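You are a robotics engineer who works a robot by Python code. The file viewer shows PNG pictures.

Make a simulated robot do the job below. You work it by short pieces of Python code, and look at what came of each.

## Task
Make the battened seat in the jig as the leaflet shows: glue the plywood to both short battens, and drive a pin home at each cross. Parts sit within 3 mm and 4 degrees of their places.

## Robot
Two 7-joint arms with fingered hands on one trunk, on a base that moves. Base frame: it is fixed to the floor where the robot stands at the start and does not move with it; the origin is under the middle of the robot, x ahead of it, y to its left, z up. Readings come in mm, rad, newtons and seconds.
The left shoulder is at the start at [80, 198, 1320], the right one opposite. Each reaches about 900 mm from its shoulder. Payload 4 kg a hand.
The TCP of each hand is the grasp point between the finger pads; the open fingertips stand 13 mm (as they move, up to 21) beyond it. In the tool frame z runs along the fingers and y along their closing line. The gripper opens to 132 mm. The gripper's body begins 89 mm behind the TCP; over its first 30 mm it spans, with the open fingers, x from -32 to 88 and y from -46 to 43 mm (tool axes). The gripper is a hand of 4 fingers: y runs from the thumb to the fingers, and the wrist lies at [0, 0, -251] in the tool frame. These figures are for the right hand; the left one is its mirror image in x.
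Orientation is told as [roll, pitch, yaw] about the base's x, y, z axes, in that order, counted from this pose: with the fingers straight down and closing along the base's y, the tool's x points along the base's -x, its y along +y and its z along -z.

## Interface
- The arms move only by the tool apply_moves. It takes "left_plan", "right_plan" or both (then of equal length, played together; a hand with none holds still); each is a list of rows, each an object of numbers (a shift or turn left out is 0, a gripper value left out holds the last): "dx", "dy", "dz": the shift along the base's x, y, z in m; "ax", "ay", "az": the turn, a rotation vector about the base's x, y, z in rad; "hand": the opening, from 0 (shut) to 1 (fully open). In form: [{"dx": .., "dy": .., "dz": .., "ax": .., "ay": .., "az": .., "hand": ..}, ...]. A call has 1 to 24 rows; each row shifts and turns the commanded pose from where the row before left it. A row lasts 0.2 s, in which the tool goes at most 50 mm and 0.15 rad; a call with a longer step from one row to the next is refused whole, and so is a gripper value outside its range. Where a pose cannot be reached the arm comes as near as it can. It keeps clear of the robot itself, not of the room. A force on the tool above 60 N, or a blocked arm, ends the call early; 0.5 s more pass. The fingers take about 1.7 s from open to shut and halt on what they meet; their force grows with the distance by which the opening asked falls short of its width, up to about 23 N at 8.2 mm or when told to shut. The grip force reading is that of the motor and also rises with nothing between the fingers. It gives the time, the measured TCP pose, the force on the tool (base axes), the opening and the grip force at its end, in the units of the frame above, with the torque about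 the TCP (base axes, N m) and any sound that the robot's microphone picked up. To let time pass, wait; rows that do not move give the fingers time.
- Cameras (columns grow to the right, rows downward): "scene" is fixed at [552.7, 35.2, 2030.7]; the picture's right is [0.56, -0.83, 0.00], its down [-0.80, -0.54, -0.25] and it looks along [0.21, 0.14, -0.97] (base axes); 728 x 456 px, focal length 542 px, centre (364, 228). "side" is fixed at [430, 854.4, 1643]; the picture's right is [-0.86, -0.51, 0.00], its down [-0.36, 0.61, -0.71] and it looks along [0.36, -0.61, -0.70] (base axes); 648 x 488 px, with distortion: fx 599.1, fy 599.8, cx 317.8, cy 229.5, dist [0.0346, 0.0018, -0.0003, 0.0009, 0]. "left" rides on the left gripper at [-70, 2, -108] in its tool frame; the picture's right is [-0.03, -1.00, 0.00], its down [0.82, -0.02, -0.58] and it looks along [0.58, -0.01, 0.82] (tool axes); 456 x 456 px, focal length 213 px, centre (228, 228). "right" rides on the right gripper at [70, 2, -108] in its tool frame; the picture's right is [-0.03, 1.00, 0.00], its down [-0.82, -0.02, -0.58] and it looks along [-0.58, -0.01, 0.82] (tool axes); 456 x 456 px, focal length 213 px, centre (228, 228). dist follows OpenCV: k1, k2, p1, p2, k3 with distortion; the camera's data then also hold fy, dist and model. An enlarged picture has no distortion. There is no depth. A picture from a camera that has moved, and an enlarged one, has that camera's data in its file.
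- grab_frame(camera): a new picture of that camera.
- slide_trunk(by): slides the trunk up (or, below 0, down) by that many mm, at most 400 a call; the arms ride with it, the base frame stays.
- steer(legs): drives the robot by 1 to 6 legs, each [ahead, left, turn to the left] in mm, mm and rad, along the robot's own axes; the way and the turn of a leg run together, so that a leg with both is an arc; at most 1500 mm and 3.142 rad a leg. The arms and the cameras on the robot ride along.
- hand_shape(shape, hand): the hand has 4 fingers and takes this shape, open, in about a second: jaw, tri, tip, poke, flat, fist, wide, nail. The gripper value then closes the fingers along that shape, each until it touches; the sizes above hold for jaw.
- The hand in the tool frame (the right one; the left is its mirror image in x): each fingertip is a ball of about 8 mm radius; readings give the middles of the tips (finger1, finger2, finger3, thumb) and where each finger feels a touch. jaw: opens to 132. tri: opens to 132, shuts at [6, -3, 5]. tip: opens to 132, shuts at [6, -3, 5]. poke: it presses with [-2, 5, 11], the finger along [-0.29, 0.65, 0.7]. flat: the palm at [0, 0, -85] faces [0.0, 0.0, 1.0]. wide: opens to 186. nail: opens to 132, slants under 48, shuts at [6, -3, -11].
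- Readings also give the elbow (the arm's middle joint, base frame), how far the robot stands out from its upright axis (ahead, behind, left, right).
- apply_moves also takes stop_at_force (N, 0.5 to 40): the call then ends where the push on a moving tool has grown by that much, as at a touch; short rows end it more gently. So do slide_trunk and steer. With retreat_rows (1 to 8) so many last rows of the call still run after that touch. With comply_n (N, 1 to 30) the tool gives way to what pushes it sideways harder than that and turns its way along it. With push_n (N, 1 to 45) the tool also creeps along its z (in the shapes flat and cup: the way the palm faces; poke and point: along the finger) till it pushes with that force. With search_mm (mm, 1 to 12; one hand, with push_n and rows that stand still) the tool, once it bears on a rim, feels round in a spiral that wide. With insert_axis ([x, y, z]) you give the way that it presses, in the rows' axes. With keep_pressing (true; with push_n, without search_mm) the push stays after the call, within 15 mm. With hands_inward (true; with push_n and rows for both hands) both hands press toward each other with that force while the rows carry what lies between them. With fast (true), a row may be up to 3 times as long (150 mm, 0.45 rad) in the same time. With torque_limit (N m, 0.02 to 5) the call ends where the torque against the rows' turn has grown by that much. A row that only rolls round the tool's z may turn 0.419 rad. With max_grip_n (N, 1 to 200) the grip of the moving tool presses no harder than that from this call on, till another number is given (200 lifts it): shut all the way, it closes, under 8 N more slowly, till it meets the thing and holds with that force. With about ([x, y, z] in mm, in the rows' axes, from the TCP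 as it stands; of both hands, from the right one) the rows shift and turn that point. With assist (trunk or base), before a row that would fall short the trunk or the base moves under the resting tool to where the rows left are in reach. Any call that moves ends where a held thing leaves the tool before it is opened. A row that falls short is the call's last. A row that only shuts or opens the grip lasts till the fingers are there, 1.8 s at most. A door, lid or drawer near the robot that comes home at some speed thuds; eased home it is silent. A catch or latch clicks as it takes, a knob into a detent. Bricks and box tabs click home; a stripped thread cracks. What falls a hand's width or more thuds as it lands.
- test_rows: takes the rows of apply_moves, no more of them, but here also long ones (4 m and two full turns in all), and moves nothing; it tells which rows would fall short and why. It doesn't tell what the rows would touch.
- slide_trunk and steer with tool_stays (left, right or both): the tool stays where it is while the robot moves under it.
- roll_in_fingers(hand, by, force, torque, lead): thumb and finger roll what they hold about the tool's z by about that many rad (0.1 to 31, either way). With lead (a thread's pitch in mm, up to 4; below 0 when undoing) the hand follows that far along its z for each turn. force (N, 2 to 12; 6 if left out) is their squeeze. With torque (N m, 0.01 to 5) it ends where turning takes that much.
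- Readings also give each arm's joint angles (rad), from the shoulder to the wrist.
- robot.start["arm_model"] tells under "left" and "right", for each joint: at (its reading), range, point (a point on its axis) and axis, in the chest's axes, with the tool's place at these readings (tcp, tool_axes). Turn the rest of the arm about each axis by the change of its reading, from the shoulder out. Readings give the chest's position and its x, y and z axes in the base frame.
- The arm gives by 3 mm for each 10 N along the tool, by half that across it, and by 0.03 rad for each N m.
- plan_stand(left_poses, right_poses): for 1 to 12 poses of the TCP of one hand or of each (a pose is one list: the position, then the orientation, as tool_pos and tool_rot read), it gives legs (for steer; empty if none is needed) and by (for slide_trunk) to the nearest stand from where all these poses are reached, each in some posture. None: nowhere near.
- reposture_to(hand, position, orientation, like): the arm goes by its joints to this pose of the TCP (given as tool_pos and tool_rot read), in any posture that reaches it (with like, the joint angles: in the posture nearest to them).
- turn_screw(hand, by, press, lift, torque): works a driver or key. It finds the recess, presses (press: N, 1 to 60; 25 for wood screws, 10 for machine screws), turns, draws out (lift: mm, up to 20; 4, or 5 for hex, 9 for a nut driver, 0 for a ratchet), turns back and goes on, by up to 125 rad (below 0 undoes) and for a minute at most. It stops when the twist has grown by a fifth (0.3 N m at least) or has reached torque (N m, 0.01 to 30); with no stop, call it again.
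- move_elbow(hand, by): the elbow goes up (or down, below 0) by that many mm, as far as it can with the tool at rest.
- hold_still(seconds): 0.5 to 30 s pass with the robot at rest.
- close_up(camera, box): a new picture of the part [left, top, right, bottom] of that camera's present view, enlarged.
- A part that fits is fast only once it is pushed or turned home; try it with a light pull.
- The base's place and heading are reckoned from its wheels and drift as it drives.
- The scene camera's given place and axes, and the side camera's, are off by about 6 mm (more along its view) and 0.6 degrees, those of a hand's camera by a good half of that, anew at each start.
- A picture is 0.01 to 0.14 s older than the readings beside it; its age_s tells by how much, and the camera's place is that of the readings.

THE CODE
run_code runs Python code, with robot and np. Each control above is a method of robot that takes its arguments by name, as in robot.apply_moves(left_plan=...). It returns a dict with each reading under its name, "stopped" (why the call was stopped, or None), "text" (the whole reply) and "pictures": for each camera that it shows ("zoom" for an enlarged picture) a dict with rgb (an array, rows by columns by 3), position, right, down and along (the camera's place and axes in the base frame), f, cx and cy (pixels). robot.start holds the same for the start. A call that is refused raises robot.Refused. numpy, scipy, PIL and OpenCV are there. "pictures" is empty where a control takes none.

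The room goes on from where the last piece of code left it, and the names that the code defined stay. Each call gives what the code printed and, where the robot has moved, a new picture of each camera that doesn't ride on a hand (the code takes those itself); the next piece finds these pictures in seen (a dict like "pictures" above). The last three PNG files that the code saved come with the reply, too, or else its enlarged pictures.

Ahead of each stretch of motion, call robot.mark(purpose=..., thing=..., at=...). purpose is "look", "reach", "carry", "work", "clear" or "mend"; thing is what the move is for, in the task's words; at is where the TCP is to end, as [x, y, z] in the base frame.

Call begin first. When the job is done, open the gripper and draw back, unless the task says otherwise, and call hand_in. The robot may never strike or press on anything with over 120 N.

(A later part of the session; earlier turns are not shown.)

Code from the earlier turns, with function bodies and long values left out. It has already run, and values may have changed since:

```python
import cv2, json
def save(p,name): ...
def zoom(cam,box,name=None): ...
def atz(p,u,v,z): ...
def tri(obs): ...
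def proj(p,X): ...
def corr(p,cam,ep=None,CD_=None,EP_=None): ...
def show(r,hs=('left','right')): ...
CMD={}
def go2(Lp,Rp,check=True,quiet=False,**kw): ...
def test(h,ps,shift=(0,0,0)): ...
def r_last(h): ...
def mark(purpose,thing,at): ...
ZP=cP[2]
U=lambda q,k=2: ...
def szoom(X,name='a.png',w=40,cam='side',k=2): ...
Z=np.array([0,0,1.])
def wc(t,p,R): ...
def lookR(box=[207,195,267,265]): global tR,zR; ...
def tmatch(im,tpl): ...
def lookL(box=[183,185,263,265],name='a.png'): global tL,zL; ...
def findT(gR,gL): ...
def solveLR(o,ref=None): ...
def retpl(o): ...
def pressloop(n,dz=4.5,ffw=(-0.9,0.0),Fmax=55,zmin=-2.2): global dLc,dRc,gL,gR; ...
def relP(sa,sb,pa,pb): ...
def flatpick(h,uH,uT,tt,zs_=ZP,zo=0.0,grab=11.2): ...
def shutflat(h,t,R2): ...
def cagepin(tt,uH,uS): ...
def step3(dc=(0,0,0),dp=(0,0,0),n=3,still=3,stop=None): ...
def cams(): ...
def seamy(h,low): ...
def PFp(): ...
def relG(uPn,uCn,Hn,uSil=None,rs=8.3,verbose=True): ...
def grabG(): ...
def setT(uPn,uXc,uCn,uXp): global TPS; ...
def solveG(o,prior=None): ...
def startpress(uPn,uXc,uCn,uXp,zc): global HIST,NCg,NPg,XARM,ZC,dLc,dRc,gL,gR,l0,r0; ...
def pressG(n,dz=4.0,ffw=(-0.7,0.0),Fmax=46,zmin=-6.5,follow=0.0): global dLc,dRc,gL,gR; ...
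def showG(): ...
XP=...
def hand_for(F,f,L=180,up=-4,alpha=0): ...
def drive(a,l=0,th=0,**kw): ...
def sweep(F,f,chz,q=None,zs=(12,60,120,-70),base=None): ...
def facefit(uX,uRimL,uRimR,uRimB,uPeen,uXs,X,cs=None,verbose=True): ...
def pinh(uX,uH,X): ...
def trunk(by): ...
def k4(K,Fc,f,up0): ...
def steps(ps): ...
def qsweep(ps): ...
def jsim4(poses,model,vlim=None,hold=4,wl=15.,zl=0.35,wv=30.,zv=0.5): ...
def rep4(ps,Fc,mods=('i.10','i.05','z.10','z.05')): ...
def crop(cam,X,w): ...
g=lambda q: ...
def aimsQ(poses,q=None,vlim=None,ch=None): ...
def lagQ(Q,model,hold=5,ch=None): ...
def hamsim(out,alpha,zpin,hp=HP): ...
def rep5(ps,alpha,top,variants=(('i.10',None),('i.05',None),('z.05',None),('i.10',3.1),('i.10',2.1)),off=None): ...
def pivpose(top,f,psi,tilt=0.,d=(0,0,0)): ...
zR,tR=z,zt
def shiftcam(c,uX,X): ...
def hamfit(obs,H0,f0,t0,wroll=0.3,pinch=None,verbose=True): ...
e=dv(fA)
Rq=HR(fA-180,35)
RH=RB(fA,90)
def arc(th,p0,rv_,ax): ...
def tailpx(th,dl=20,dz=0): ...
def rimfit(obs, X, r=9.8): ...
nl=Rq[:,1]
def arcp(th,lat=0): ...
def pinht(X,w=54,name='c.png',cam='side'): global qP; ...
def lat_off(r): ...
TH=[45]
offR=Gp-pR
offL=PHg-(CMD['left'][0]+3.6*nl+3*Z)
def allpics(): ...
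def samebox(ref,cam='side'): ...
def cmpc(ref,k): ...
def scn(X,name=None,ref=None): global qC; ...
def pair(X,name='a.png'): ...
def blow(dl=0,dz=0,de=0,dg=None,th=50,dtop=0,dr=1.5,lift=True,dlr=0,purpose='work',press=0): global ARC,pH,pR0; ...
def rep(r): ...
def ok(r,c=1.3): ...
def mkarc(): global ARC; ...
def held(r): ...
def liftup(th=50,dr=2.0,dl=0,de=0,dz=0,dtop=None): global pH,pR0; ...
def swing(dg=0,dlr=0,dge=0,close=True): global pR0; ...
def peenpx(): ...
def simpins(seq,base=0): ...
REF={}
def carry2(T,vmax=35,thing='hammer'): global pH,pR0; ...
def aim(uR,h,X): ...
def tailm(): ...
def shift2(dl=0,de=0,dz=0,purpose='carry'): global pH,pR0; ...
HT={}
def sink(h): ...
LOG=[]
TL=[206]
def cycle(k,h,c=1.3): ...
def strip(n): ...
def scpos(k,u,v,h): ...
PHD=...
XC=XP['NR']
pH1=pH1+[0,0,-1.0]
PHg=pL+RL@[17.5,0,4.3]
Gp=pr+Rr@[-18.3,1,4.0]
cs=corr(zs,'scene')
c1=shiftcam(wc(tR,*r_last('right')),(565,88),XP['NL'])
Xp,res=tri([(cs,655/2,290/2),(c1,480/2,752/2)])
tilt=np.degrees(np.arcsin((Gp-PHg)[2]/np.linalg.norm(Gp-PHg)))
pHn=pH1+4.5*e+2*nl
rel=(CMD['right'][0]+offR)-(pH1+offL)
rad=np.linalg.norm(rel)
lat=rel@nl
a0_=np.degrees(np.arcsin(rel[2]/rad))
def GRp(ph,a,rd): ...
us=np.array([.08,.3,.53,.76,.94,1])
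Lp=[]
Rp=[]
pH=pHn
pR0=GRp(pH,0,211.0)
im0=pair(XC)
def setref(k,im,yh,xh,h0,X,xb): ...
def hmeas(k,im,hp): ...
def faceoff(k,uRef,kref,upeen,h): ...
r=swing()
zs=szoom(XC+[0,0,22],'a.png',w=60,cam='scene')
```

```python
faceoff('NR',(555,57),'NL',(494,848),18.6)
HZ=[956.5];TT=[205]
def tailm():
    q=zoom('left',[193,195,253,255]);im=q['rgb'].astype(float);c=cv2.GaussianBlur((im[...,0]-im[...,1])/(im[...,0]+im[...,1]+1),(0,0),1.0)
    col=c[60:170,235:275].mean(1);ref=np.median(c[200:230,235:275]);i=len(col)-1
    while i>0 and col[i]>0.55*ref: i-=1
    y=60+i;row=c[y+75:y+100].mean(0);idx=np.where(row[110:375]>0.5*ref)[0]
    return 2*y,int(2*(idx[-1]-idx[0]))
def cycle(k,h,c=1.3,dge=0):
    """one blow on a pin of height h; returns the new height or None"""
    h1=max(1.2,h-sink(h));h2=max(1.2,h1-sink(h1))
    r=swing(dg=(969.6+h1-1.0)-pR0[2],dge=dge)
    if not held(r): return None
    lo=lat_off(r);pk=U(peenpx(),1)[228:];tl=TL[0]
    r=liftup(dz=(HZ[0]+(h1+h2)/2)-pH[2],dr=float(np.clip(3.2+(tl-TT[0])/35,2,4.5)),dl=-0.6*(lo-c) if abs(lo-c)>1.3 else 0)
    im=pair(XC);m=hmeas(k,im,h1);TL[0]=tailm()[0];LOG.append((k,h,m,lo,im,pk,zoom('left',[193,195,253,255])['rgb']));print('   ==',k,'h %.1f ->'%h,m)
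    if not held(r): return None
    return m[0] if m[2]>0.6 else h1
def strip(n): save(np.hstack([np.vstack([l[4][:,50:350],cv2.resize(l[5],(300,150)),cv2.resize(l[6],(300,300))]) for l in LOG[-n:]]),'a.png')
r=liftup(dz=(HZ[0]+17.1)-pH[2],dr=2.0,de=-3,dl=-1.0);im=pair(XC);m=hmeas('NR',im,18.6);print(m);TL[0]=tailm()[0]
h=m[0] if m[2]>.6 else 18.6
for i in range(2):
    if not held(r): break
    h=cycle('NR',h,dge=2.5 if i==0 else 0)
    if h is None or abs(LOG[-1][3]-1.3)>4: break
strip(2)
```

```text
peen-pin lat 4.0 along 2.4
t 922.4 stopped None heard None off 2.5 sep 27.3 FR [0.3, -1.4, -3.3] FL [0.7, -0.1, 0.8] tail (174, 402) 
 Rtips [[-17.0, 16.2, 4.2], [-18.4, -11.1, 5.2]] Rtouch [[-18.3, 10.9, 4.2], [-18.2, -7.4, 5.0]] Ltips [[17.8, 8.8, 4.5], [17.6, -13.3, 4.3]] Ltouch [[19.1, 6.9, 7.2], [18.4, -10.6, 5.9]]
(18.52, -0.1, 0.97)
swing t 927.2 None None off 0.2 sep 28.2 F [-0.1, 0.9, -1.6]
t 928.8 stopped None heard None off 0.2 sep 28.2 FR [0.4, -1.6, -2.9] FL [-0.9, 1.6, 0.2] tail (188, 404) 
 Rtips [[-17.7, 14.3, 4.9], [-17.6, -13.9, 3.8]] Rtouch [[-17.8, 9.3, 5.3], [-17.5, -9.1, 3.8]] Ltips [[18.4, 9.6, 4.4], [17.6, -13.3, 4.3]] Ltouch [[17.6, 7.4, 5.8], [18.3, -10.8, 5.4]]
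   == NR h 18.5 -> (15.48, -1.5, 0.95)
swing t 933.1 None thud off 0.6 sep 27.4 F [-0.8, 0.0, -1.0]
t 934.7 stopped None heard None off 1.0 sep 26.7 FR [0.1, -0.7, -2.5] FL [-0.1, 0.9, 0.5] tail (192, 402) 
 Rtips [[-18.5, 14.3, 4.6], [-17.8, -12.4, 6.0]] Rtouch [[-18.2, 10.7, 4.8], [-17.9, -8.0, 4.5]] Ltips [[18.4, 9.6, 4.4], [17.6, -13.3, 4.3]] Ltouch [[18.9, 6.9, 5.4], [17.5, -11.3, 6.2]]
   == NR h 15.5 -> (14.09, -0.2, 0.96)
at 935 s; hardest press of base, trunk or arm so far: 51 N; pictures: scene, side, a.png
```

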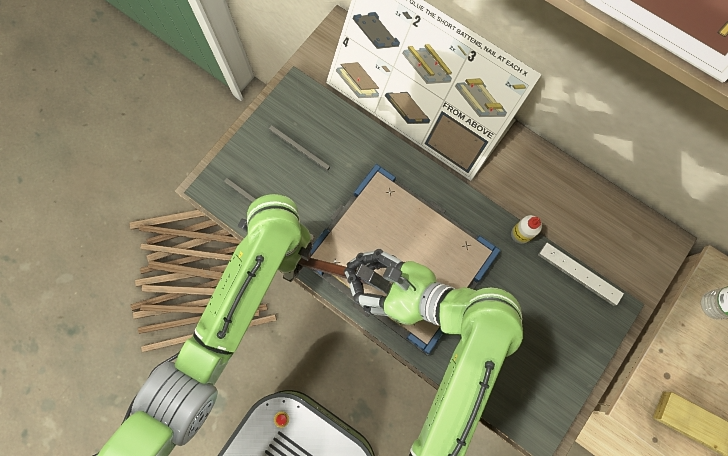

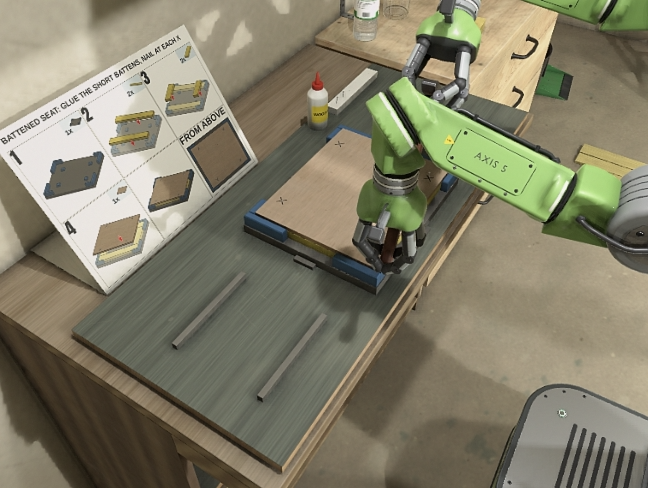

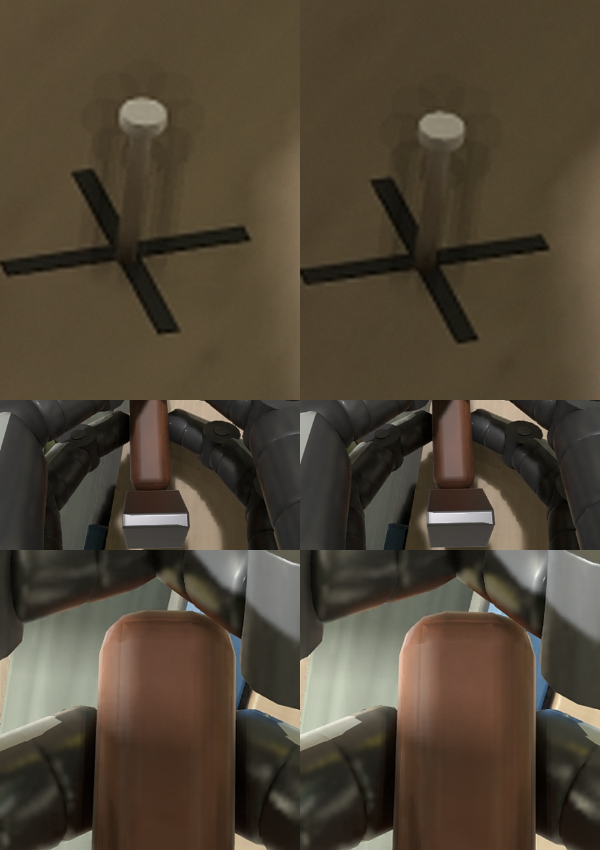

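```python
for i in range(5):
    h=cycle('NR',h,c=0.8)
    if h is None or abs(LOG[-1][3]-0.8)>4: break
strip(5)
```

```text
swing t 939.3 None thud off 0.8 sep 27.1 F [0.5, 0.7, -0.9]
t 941.0 stopped None heard None off 0.8 sep 27.1 FR [0.0, -0.1, -2.7] FL [-0.6, 0.3, 0.2] tail (188, 404) 
 Rtips [[-18.5, 14.3, 4.6], [-17.3, -12.8, 4.3]] Rtouch [[-18.2, 10.3, 5.0], [-17.8, -7.6, 4.0]] Ltips [[18.0, 8.7, 3.1], [17.6, -12.3, 4.1]] Ltouch [[17.9, 6.9, 7.2], [19.2, -11.1, 5.9]]
   == NR h 14.1 -> (11.04, -3.0, 0.95)
swing t 945.6 None thud off 0.3 sep 27.8 F [-0.2, 1.2, -0.4]
t 947.1 stopped None heard None off 0.3 sep 27.8 FR [0.4, -1.0, -1.5] FL [0.5, 1.5, -0.6] tail (198, 402) 
 Rtips [[-18.4, 14.2, 3.8], [-17.9, -13.6, 4.6]] Rtouch [[-18.4, 9.3, 4.0], [-17.7, -9.5, 3.8]] Ltips [[18.0, 10.3, 5.5], [17.6, -12.3, 4.1]] Ltouch [[17.8, 6.5, 6.6], [17.5, -10.8, 6.2]]
   == NR h 11.0 -> (9.45, -2.2, 0.93)
swing t 952.0 None thud off -0.1 sep 26.9 F [0.4, 0.7, -1.2]
t 953.5 stopped None heard None off -0.1 sep 26.9 FR [-0.1, -0.9, -2.8] FL [-0.4, 1.9, -0.1] tail (188, 402) 
 Rtips [[-18.1, 13.3, 4.9], [-17.9, -13.6, 4.6]] Rtouch [[-17.7, 7.8, 5.3], [-18.2, -9.7, 3.8]] Ltips [[18.6, 9.7, 3.7], [17.9, -14.4, 3.7]] Ltouch [[18.7, 7.5, 6.8], [18.1, -11.4, 7.1]]
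   == NR h 9.4 -> (7.95, -1.9, 0.92)
swing t 961.2 None thud off 1.9 sep 28.1 F [-1.0, 0.7, -1.3]
t 962.8 stopped None heard None off 1.9 sep 28.1 FR [0.0, -1.2, -2.4] FL [-1.1, 0.4, 0.2] tail (204, 402) 
 Rtips [[-17.1, 15.9, 4.4], [-18.0, -12.2, 3.8]] Rtouch [[-17.8, 11.5, 3.4], [-18.7, -7.0, 4.0]] Ltips [[18.3, 10.7, 4.4], [17.9, -14.4, 3.7]] Ltouch [[17.3, 7.2, 6.2], [19.5, -11.2, 5.9]]
   == NR h 8.0 -> (6.62, -3.0, 0.92)
swing t 967.8 None thud off 0.8 sep 27.9 F [-0.5, 1.9, -1.2]
t 969.3 stopped None heard None off 0.8 sep 27.9 FR [0.0, -1.9, -2.4] FL [-1.1, 1.3, -0.3] tail (206, 402) 
 Rtips [[-18.3, 14.7, 4.0], [-18.4, -13.2, 3.9]] Rtouch [[-18.6, 10.3, 4.0], [-18.3, -7.6, 4.0]] Ltips [[18.3, 10.7, 4.4], [17.9, -14.4, 3.7]] Ltouch [[19.1, 7.9, 6.4], [17.5, -11.0, 6.3]]
   == NR h 6.6 -> (5.25, -2.3, 0.93)
at 969 s; hardest press of base, trunk or arm so far: 51 N; pictures: scene, side, a.png
```

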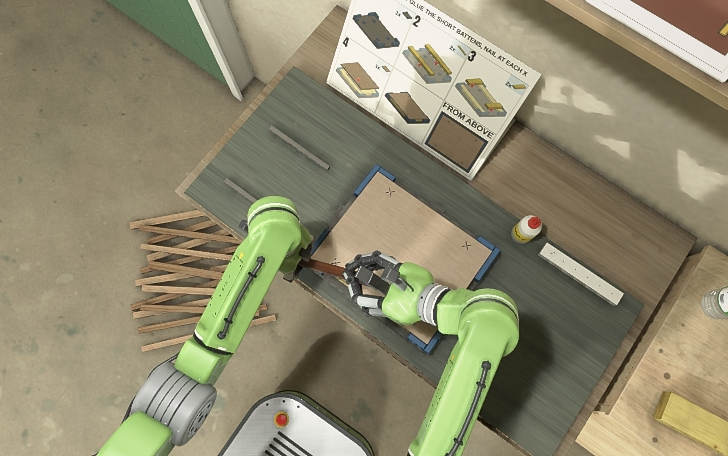

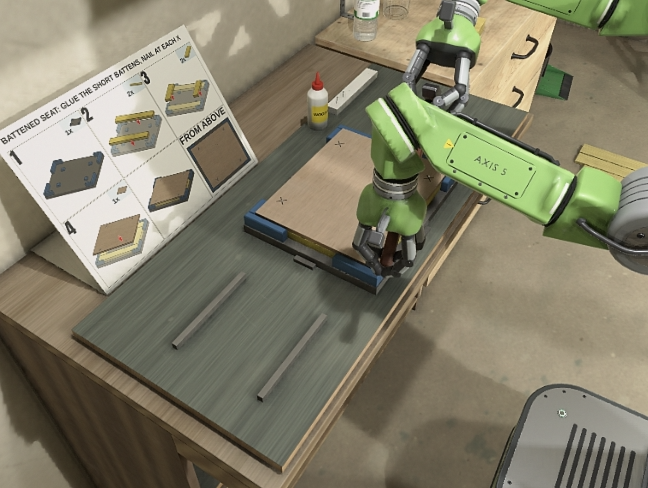

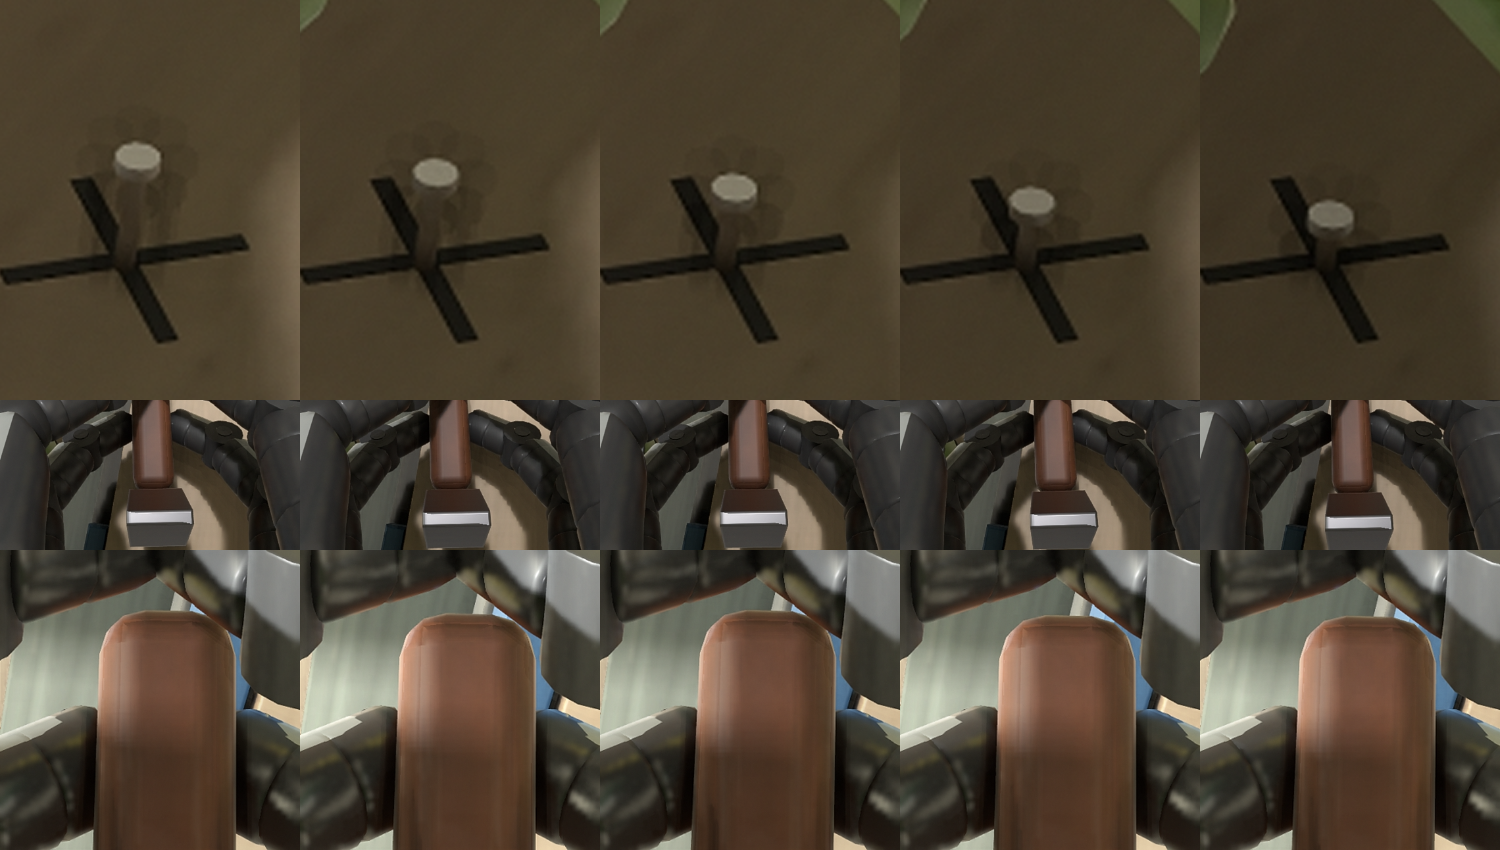

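```python
for i in range(4):
    h=cycle('NR',h,c=0.8)
    if h is None or abs(LOG[-1][3]-0.8)>4 or h<1.4: break
strip(4)
save(np.hstack([cv2.resize(np.clip(l[4][180:330,90:280]*1.8,0,255).astype(np.uint8),None,fx=2.5,fy=2.5,interpolation=cv2.INTER_CUBIC) for l in LOG[-3:]]),'b.png')
```

```text
swing t 974.0 None thud off 2.5 sep 27.1 F [-0.9, 0.3, -0.1]
t 975.6 stopped None heard None off 2.7 sep 26.7 FR [-0.3, -0.8, -3.2] FL [0.0, 0.9, 0.7] tail (214, 400) 
 Rtips [[-17.7, 16.0, 5.2], [-17.9, -10.7, 4.2]] Rtouch [[-18.5, 11.8, 4.6], [-17.5, -5.9, 3.6]] Ltips [[18.3, 10.7, 4.4], [17.9, -14.4, 3.7]] Ltouch [[18.1, 6.7, 5.1], [19.1, -10.7, 7.0]]
   == NR h 5.2 -> (4.04, -3.1, 0.9)
swing t 980.4 None thud off 1.1 sep 27.9 F [-0.6, 1.6, -2.1]
t 982.1 stopped None heard None off 1.1 sep 27.9 FR [-0.6, -0.2, -3.5] FL [-1.1, 0.7, 1.0] tail (210, 404) 
 Rtips [[-17.9, 15.1, 3.4], [-18.5, -12.8, 3.9]] Rtouch [[-18.1, 9.4, 3.5], [-17.8, -7.3, 3.5]] Ltips [[18.0, 9.5, 4.0], [17.3, -12.0, 4.2]] Ltouch [[19.5, 6.7, 7.0], [18.0, -10.8, 7.2]]
   == NR h 4.0 -> (2.9, -3.7, 0.89)
swing t 986.9 None thud off 0.2 sep 29.8 F [1.0, 1.3, -0.5]
t 988.5 stopped None heard None off 1.0 sep 28.2 FR [0.6, -2.1, -2.6] FL [0.0, 1.0, 0.0] tail (226, 400) 
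 Rtips [[-17.9, 15.1, 3.4], [-17.8, -13.1, 4.0]] Rtouch [[-18.1, 10.3, 4.1], [-17.9, -6.9, 3.3]] Ltips [[18.7, 9.2, 3.8], [17.7, -13.1, 4.1]] Ltouch [[18.4, 7.1, 6.0], [17.6, -11.3, 5.8]]
   == NR h 2.9 -> (1.87, -3.9, 0.88)
swing t 993.1 None thud off -0.6 sep 27.4 F [1.5, 1.6, -1.1]
t 994.6 stopped None heard None off 0.0 sep 27.1 FR [0.3, -1.2, -2.1] FL [0.1, 3.0, -1.0] tail (230, 400) 
 Rtips [[-18.4, 13.6, 3.9], [-18.0, -13.5, 4.3]] Rtouch [[-17.7, 8.3, 4.2], [-18.0, -8.1, 3.4]] Ltips [[18.7, 9.2, 3.8], [17.7, -13.1, 4.1]] Ltouch [[18.9, 7.0, 6.7], [18.2, -11.0, 6.0]]
   == NR h 1.9 -> (1.2, -3.2, 0.86)
at 995 s; hardest press of base, trunk or arm so far: 51 N; pictures: scene, side, a.png, b.png
```

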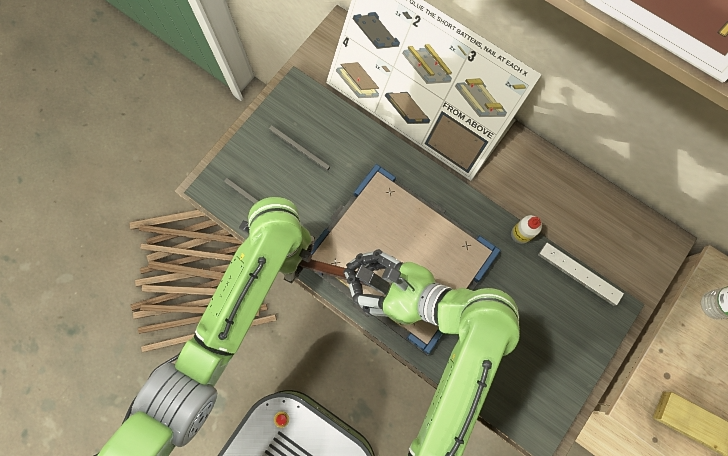

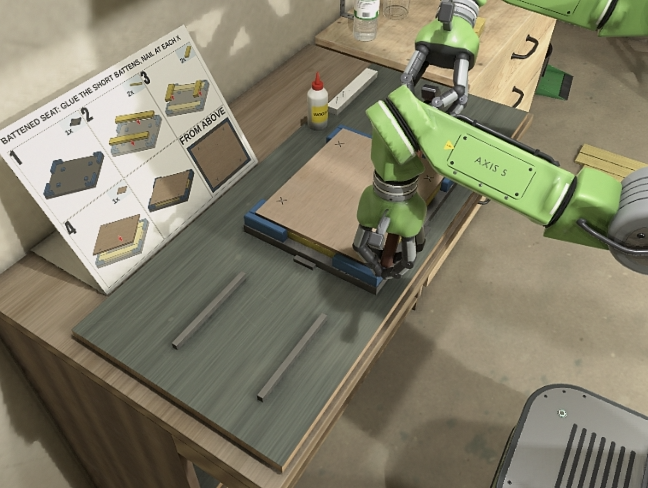

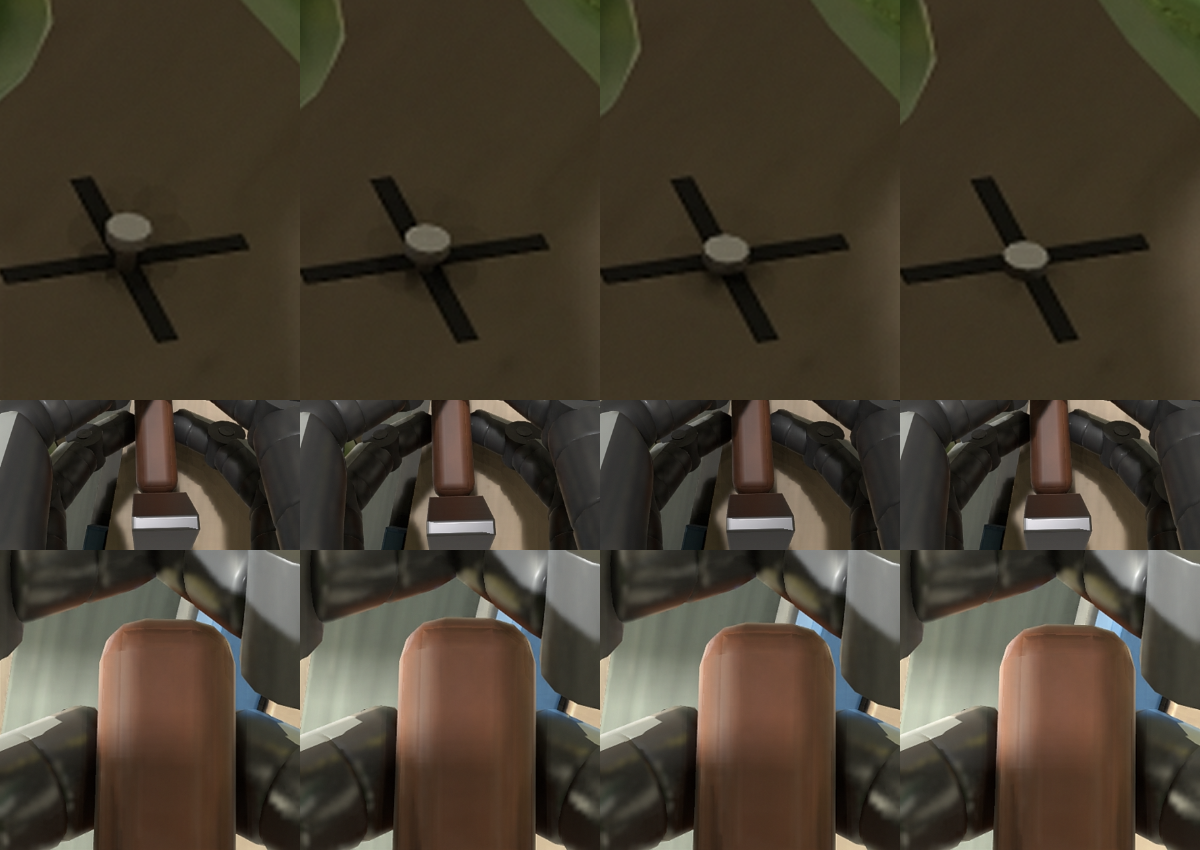

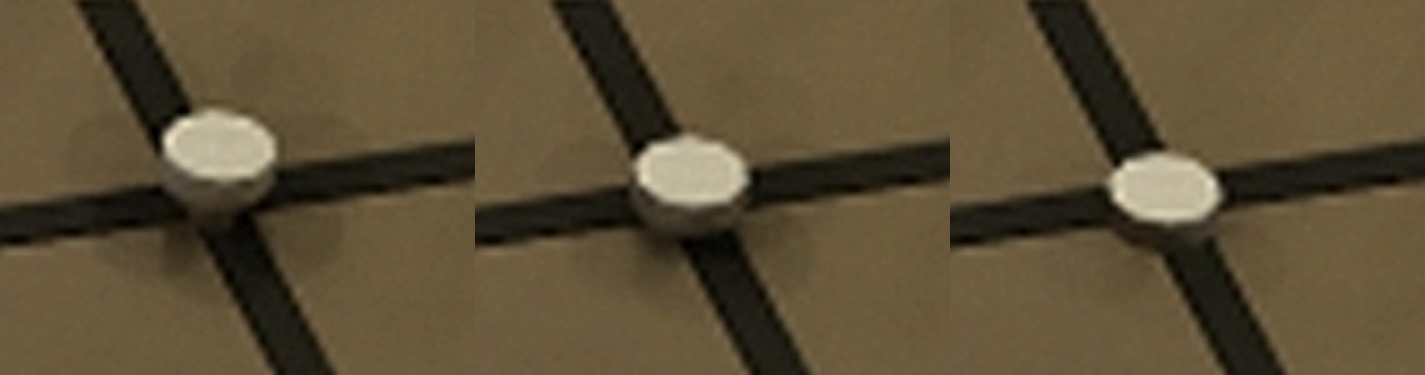

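```python
REF3={'pL':r_last('left'),'pR':r_last('right')};lookR([148,130,328,400]);REF3['zR'],REF3['tR']=zR,tR
T=(PHD['NL']-PHD['NR'])*[1,1,0]-1.0*e;T[2]=HZ[0]+20.5-pH[2];print(T)
r=carry2(T);show(r);XC=XP['NL']
lookR([148,130,328,400]);save(np.hstack([U(REF3['zR']),U(zR)]),'b.png');im0=pair(XC);save(im0,'c.png');lookL([193,195,253,255],'a.png')
p0,R0_=REF3['pL'];p1,R1_=r_last('left');L1=p1+R1_@(R0_.T@(PHD['NR']*[1,1,0]+[0,0,ZP+1.2]-p0));d=L1-PHD['NL'];print('landing-pin lat %.1f along %.1f'%(d@nl,d@e))
```

```text
[  8.08437145 200.41159241  19.3       ]
t 996.9 stopped None heard None off 0.0 sep 27.1 FR [0.6, -1.5, -1.5] FL [0.3, 1.4, -1.4] tail (232, 400) 
 Rtips [[-18.4, 13.6, 3.9], [-18.0, -13.5, 4.3]] Rtouch [[-18.0, 10.0, 4.0], [-17.9, -9.3, 4.0]] Ltips [[17.8, 8.9, 4.7], [17.7, -13.1, 4.1]] Ltouch [[18.7, 6.6, 4.7], [17.6, -11.0, 6.3]]
t 996.9 stopped: None
  left [658.7, 471.7, 976.5] [ 0.3 -0.2 98.4] F [0.3, 1.4, -1.4] T [0.0, -0.01, -0.06] gap 4.7 grip 23.2 q [0.497, 0.232, 0.719, 0.845, 0.805, -2.255, -2.693]
  right [683.4, 329.5, 1151.8] [ -0.2  54.7 -82. ] F [0.6, -1.5, -1.5] T [-0.07, 0.01, -0.02] gap 4.2 grip 22.7 q [-0.534, 0.567, 0.852, 0.272, 1.354, -1.573, 0.799]
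  >> left joints allow a turn about the tool's z of: [0.349, -5.934] | right joints allow a turn about the tool's z of: [2.269, -4.014] | hardest press of base, trunk or arm so far: 51 N | stops so far: 2
landing-pin lat 1.2 along -0.7
at 997 s; hardest press of base, trunk or arm so far: 51 N; pictures: scene, side, b.png, c.png, a.png
```

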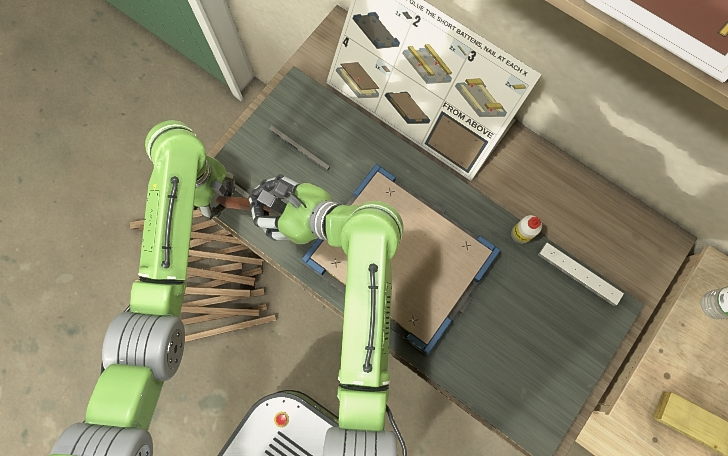

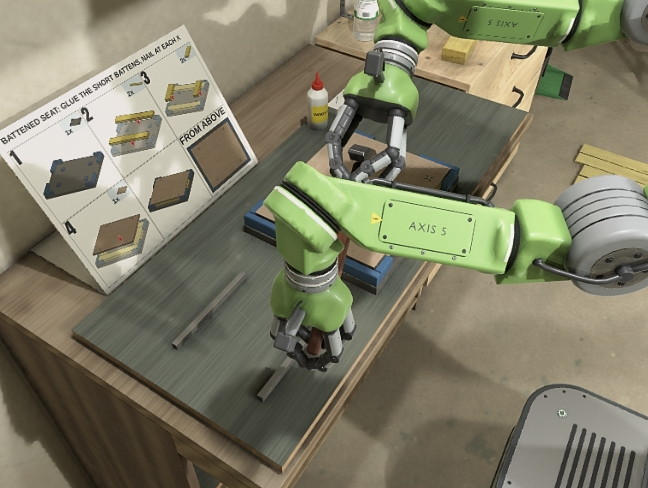

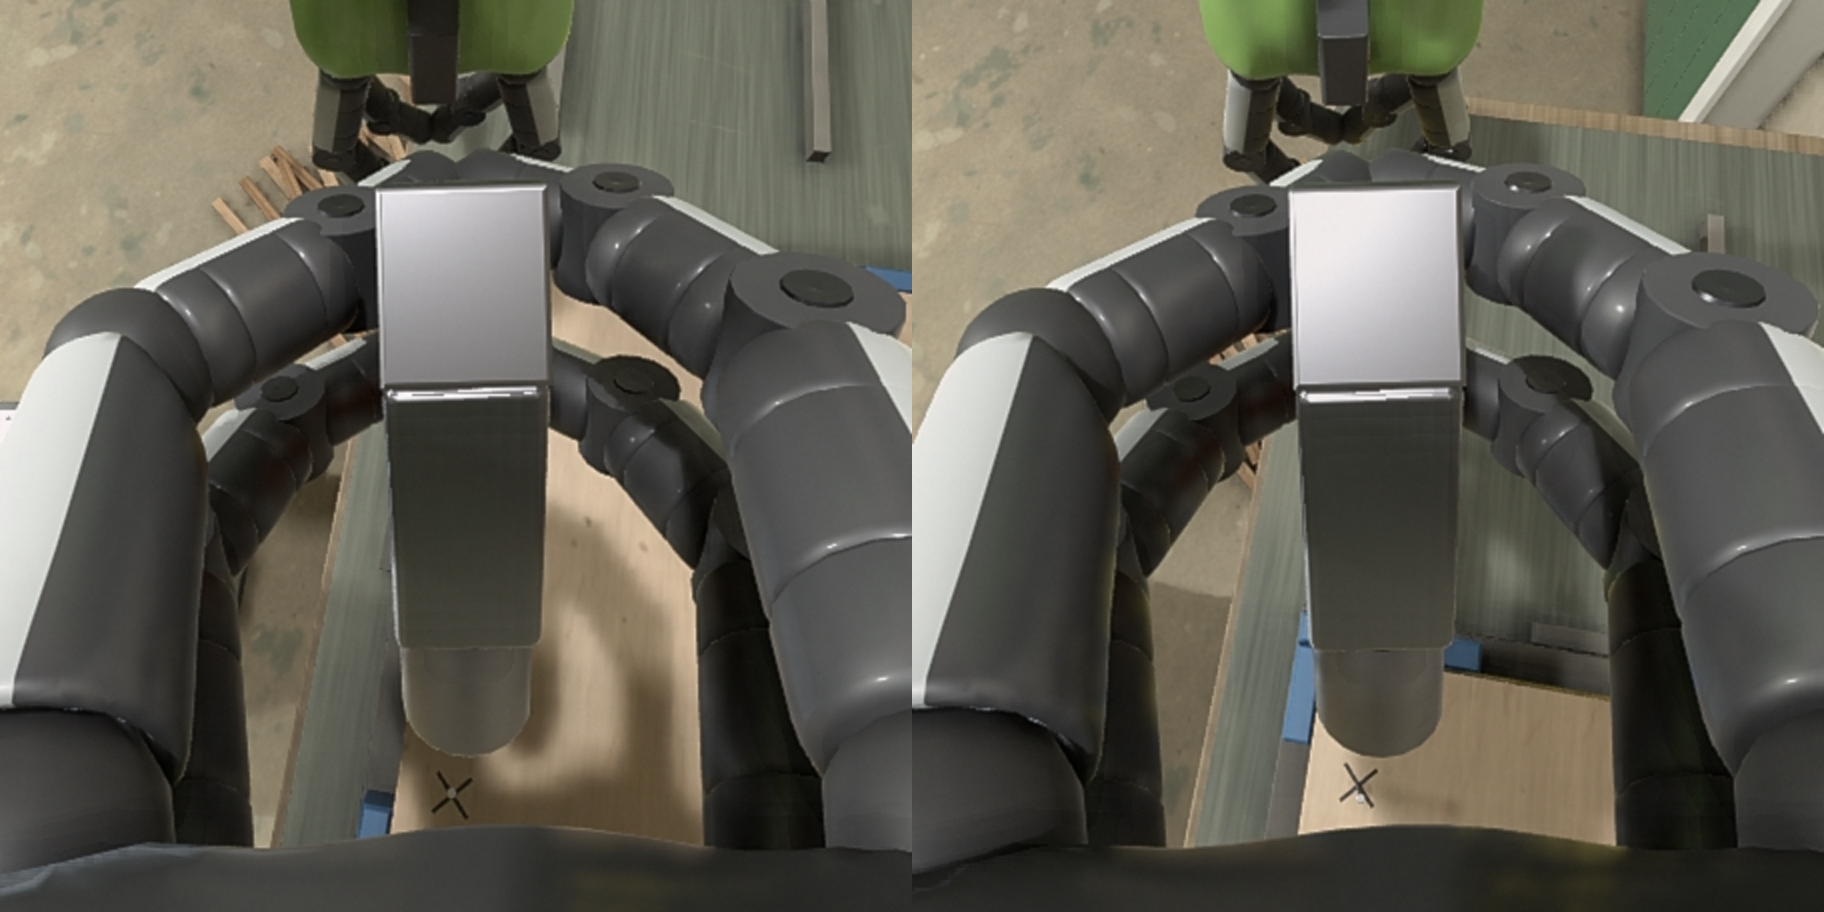

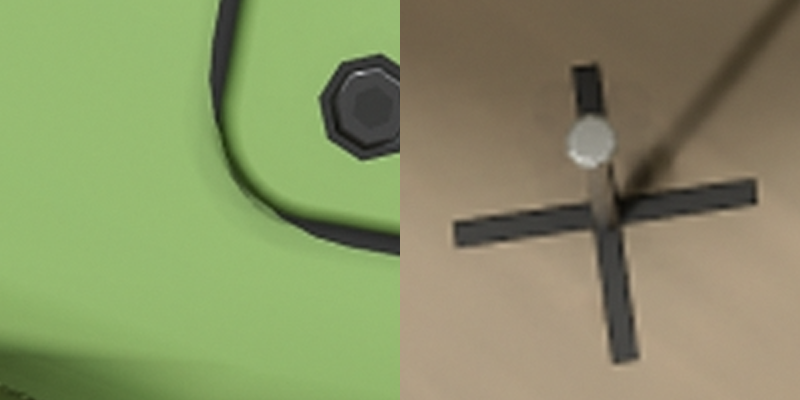

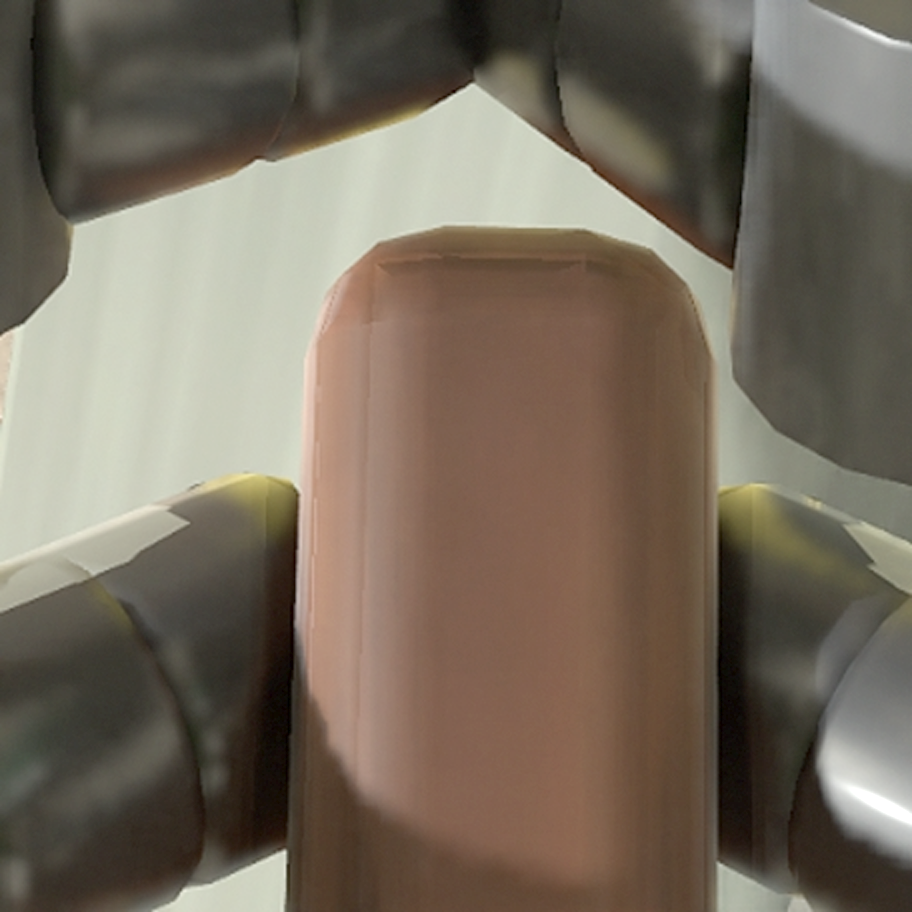

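```python
mkarc();print(test('right',[(ARC(t),Rq) for t in (38,26,14,0,-6)])['text'].split('\n')[0])
cs=corr(crop('scene',XC+[0,0,8],30),'scene');dv_=(proj(cs,PHD['NL'])-proj(cs,PHD['NL']-[0,0,20]))*2/20;print(dv_)
tplN=im0[140-22:140+22,591-22:591+22].copy();hmeas_side=hmeas
def hmeas(k,im,hp):
    if k!='NL': return hmeas_side(k,im,hp)
    c=np.array([591,140])+dv_*(hp-22.4);x0,y0=int(c[0]-38),int(c[1]-40)
    g=lambda a:cv2.cvtColor(a,cv2.COLOR_RGB2GRAY)
    sub=im[y0:y0+80,x0:x0+76].astype(np.float32);ft=lambda a:(a[...,2]-0.75*a[...,0]).astype(np.float32)
    try: u,v=tmatch(ft(sub),ft(tplN.astype(np.float32)))
    except Exception: return -1,0,0
    d=u+[x0+22,y0+22]-np.array([591,140]);return round(float(22.4+d@dv_/(dv_@dv_)),2),round(float(np.cross(dv_,d)/np.linalg.norm(dv_)),1),round(float(v),2)
print(hmeas('NL',im0,22.4))
def strip(n): save(np.hstack([np.vstack([l[4][:,450:750],cv2.resize(l[5],(300,150)),cv2.resize(l[6],(300,300))]) for l in LOG[-n:]]),'a.png')
h=22.4;TT[0]=215
for i in range(3):
    h=cycle('NL',h,c=0.3)
    if h is None or abs(LOG[-1][3]-0.3)>3.5: break
strip(3)
```

```text
every row is in reach
[-0.76295652 -2.91815646]
(22.41, 0.0, 1.0)
swing t 1002.7 None thud off 4.0 sep 27.7 F [-1.2, 2.4, -2.2]
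t 1004.9 stopped None heard None off 4.0 sep 27.7 FR [-0.1, -1.1, -2.5] FL [-0.3, 1.8, -1.1] tail (236, 398) 
 Rtips [[-18.5, 17.9, 4.2], [-18.6, -9.8, 4.8]] Rtouch [[-18.4, 12.9, 5.5], [-18.1, -4.4, 4.7]] Ltips [[17.7, 8.7, 4.0], [17.7, -13.1, 4.1]] Ltouch [[17.3, 7.8, 5.7], [19.0, -11.0, 6.0]]
   == NL h 22.4 -> (17.76, -2.1, 0.84)
at 1005 s; hardest press of base, trunk or arm so far: 51 N; pictures: scene, side, a.png
```

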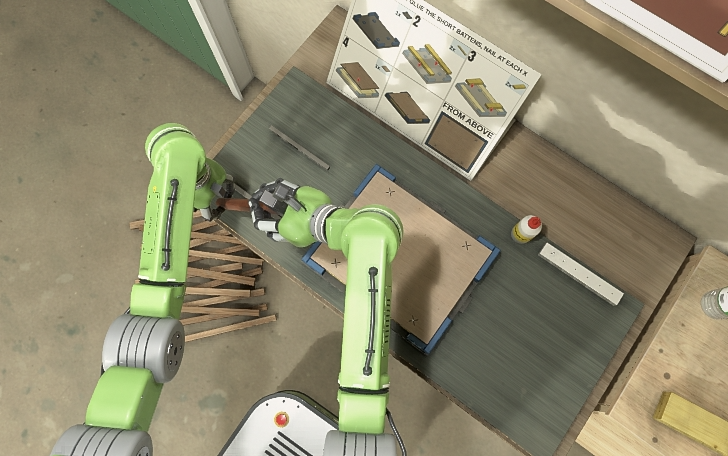

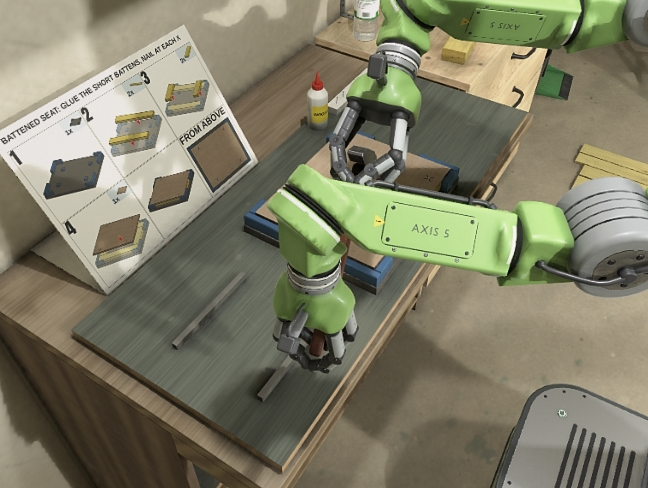

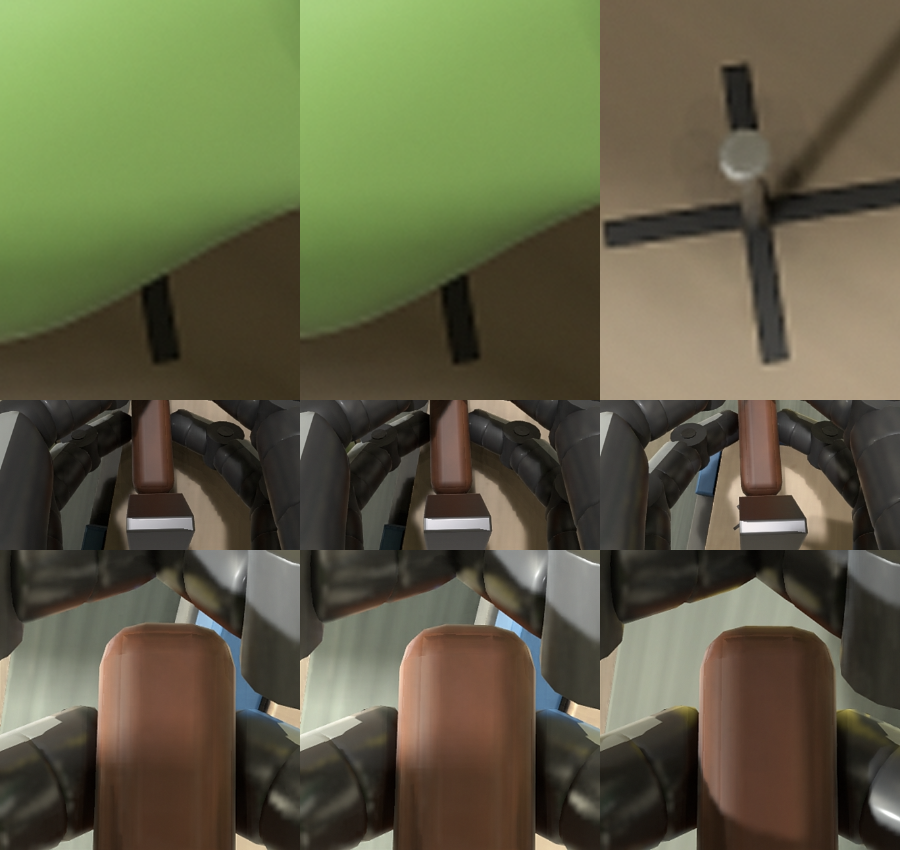

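```python
r=shift2(-2.5,0)
h=18.5
for i in range(2):
    h=cycle('NL',h,c=0.8)
    if h is None or abs(LOG[-1][3]-0.8)>3.5: break
    h=max(h,LOG[-1][1]-3.2)
strip(3);save(np.hstack([cv2.resize(l[5],None,fx=2,fy=2) [:,250:700] for l in LOG[-3:]]),'b.png')
```

```text
swing t 1010.2 None thud off 0.8 sep 28.0 F [0.2, 0.8, -0.8]
t 1011.8 stopped None heard None off 0.5 sep 27.3 FR [-0.7, -1.5, -2.2] FL [0.5, 1.3, 0.5] tail (236, 398) 
 Rtips [[-17.9, 14.1, 3.8], [-18.2, -13.2, 3.5]] Rtouch [[-17.7, 10.0, 3.6], [-17.7, -7.9, 4.4]] Ltips [[17.8, 9.1, 3.7], [17.7, -13.1, 4.1]] Ltouch [[17.7, 6.7, 5.9], [18.9, -11.1, 5.7]]
   == NL h 18.5 -> (14.0, -3.8, 0.78)
swing t 1016.8 None thud off -2.2 sep 27.0 F [-0.3, 1.2, -1.0]
t 1018.3 stopped None heard None off -1.8 sep 27.7 FR [0.4, -1.4, 0.2] FL [-0.6, 1.8, -0.4] tail (224, 400) 
 Rtips [[-17.9, 12.0, 3.7], [-18.2, -15.7, 4.8]] Rtouch [[-18.3, 7.0, 4.1], [-17.9, -11.2, 4.3]] Ltips [[17.8, 9.1, 3.7], [17.7, -13.1, 4.1]] Ltouch [[19.5, 6.8, 6.1], [18.5, -11.1, 7.3]]
   == NL h 15.3 -> (13.02, -3.1, 0.87)
at 1018 s; hardest press of base, trunk or arm so far: 51 N; pictures: scene, side, a.png, b.png
```

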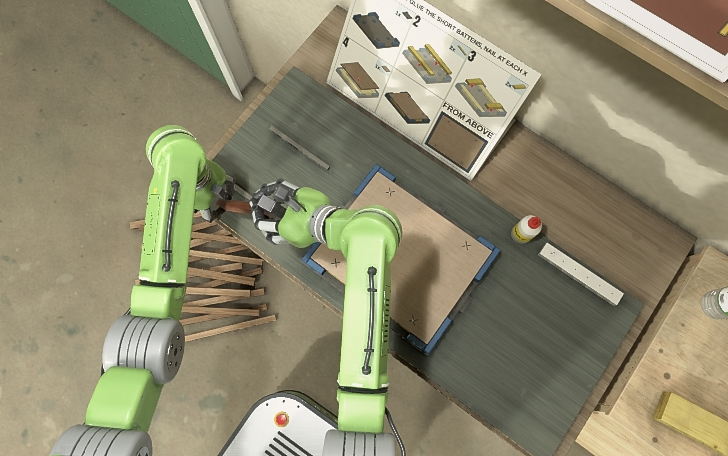

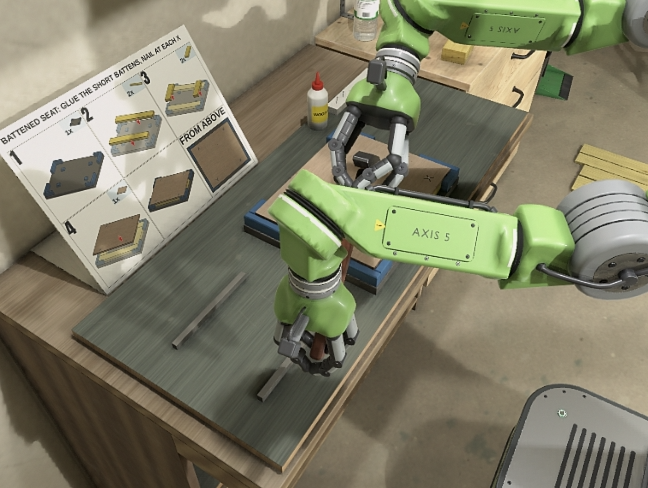

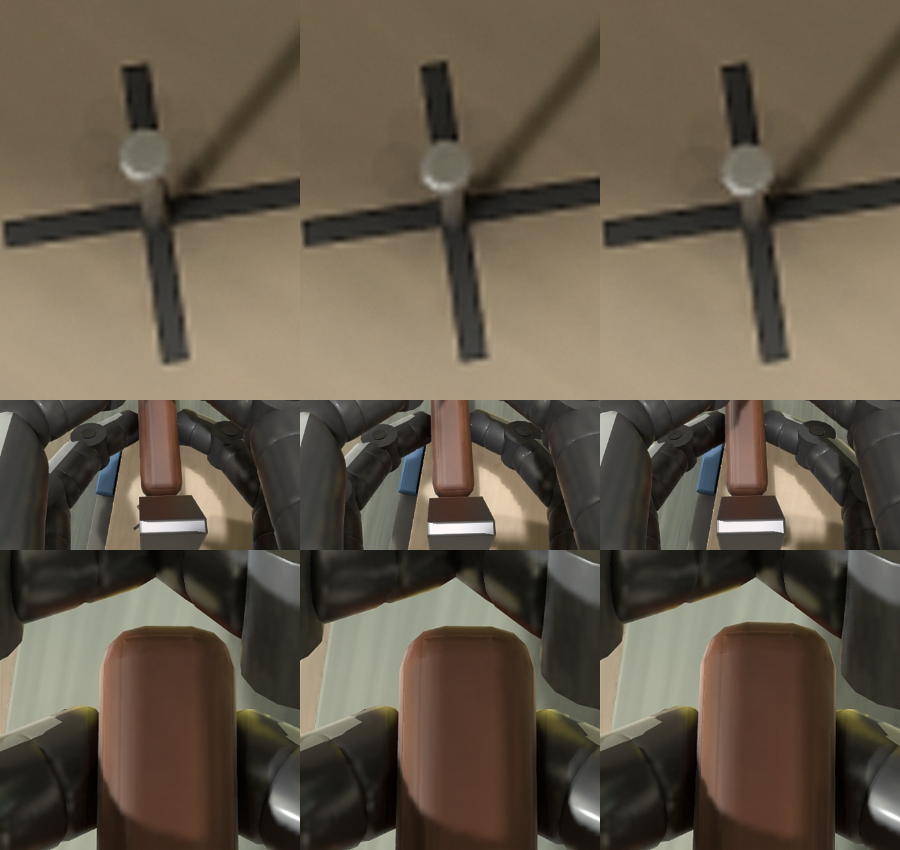

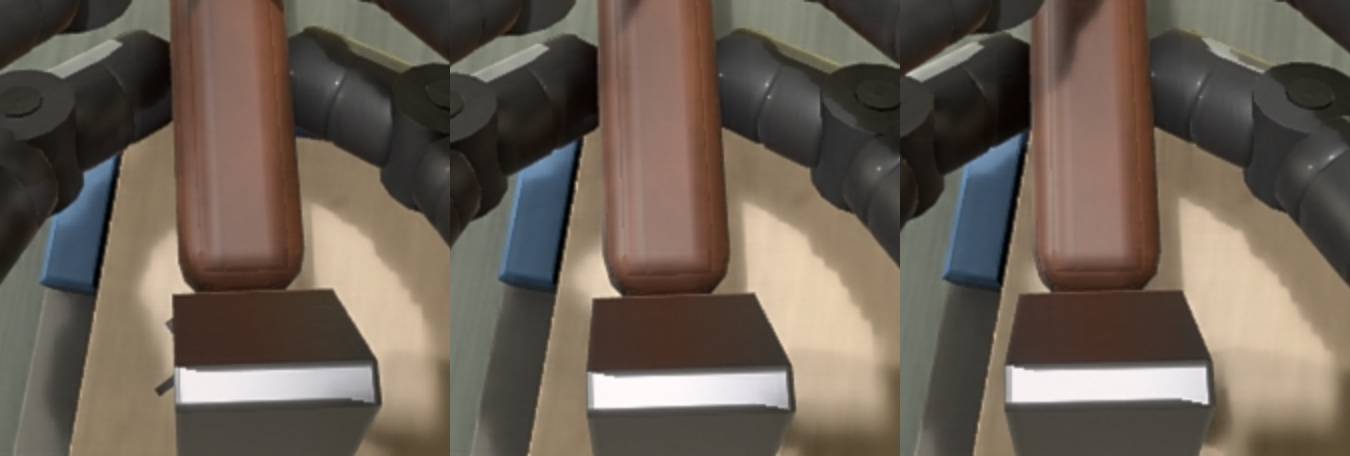

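```python
lookR([128,110,348,330])
for (pz,hh,up) in [(987.2,18.5,(528,841)),(984.0,15.5,(490,845)),(982,14,(458,841))]:
    c1=shiftcam(wc(tR,np.array([pR0[0],pR0[1],987.2]),Rq),(439,817),XP['NL'])
    d=atz(c1,up[0]/2,up[1]/2,ZP+18.5+83.1)-PHD['NL'];print('peen-pin lat %.1f along %.1f'%(d@nl,d@e))
```

```text
peen-pin lat 8.2 along 1.2
peen-pin lat 4.7 along 1.5
peen-pin lat 1.7 along 1.1
at 1018 s; hardest press of base, trunk or arm so far: 51 N; pictures: b.png
```

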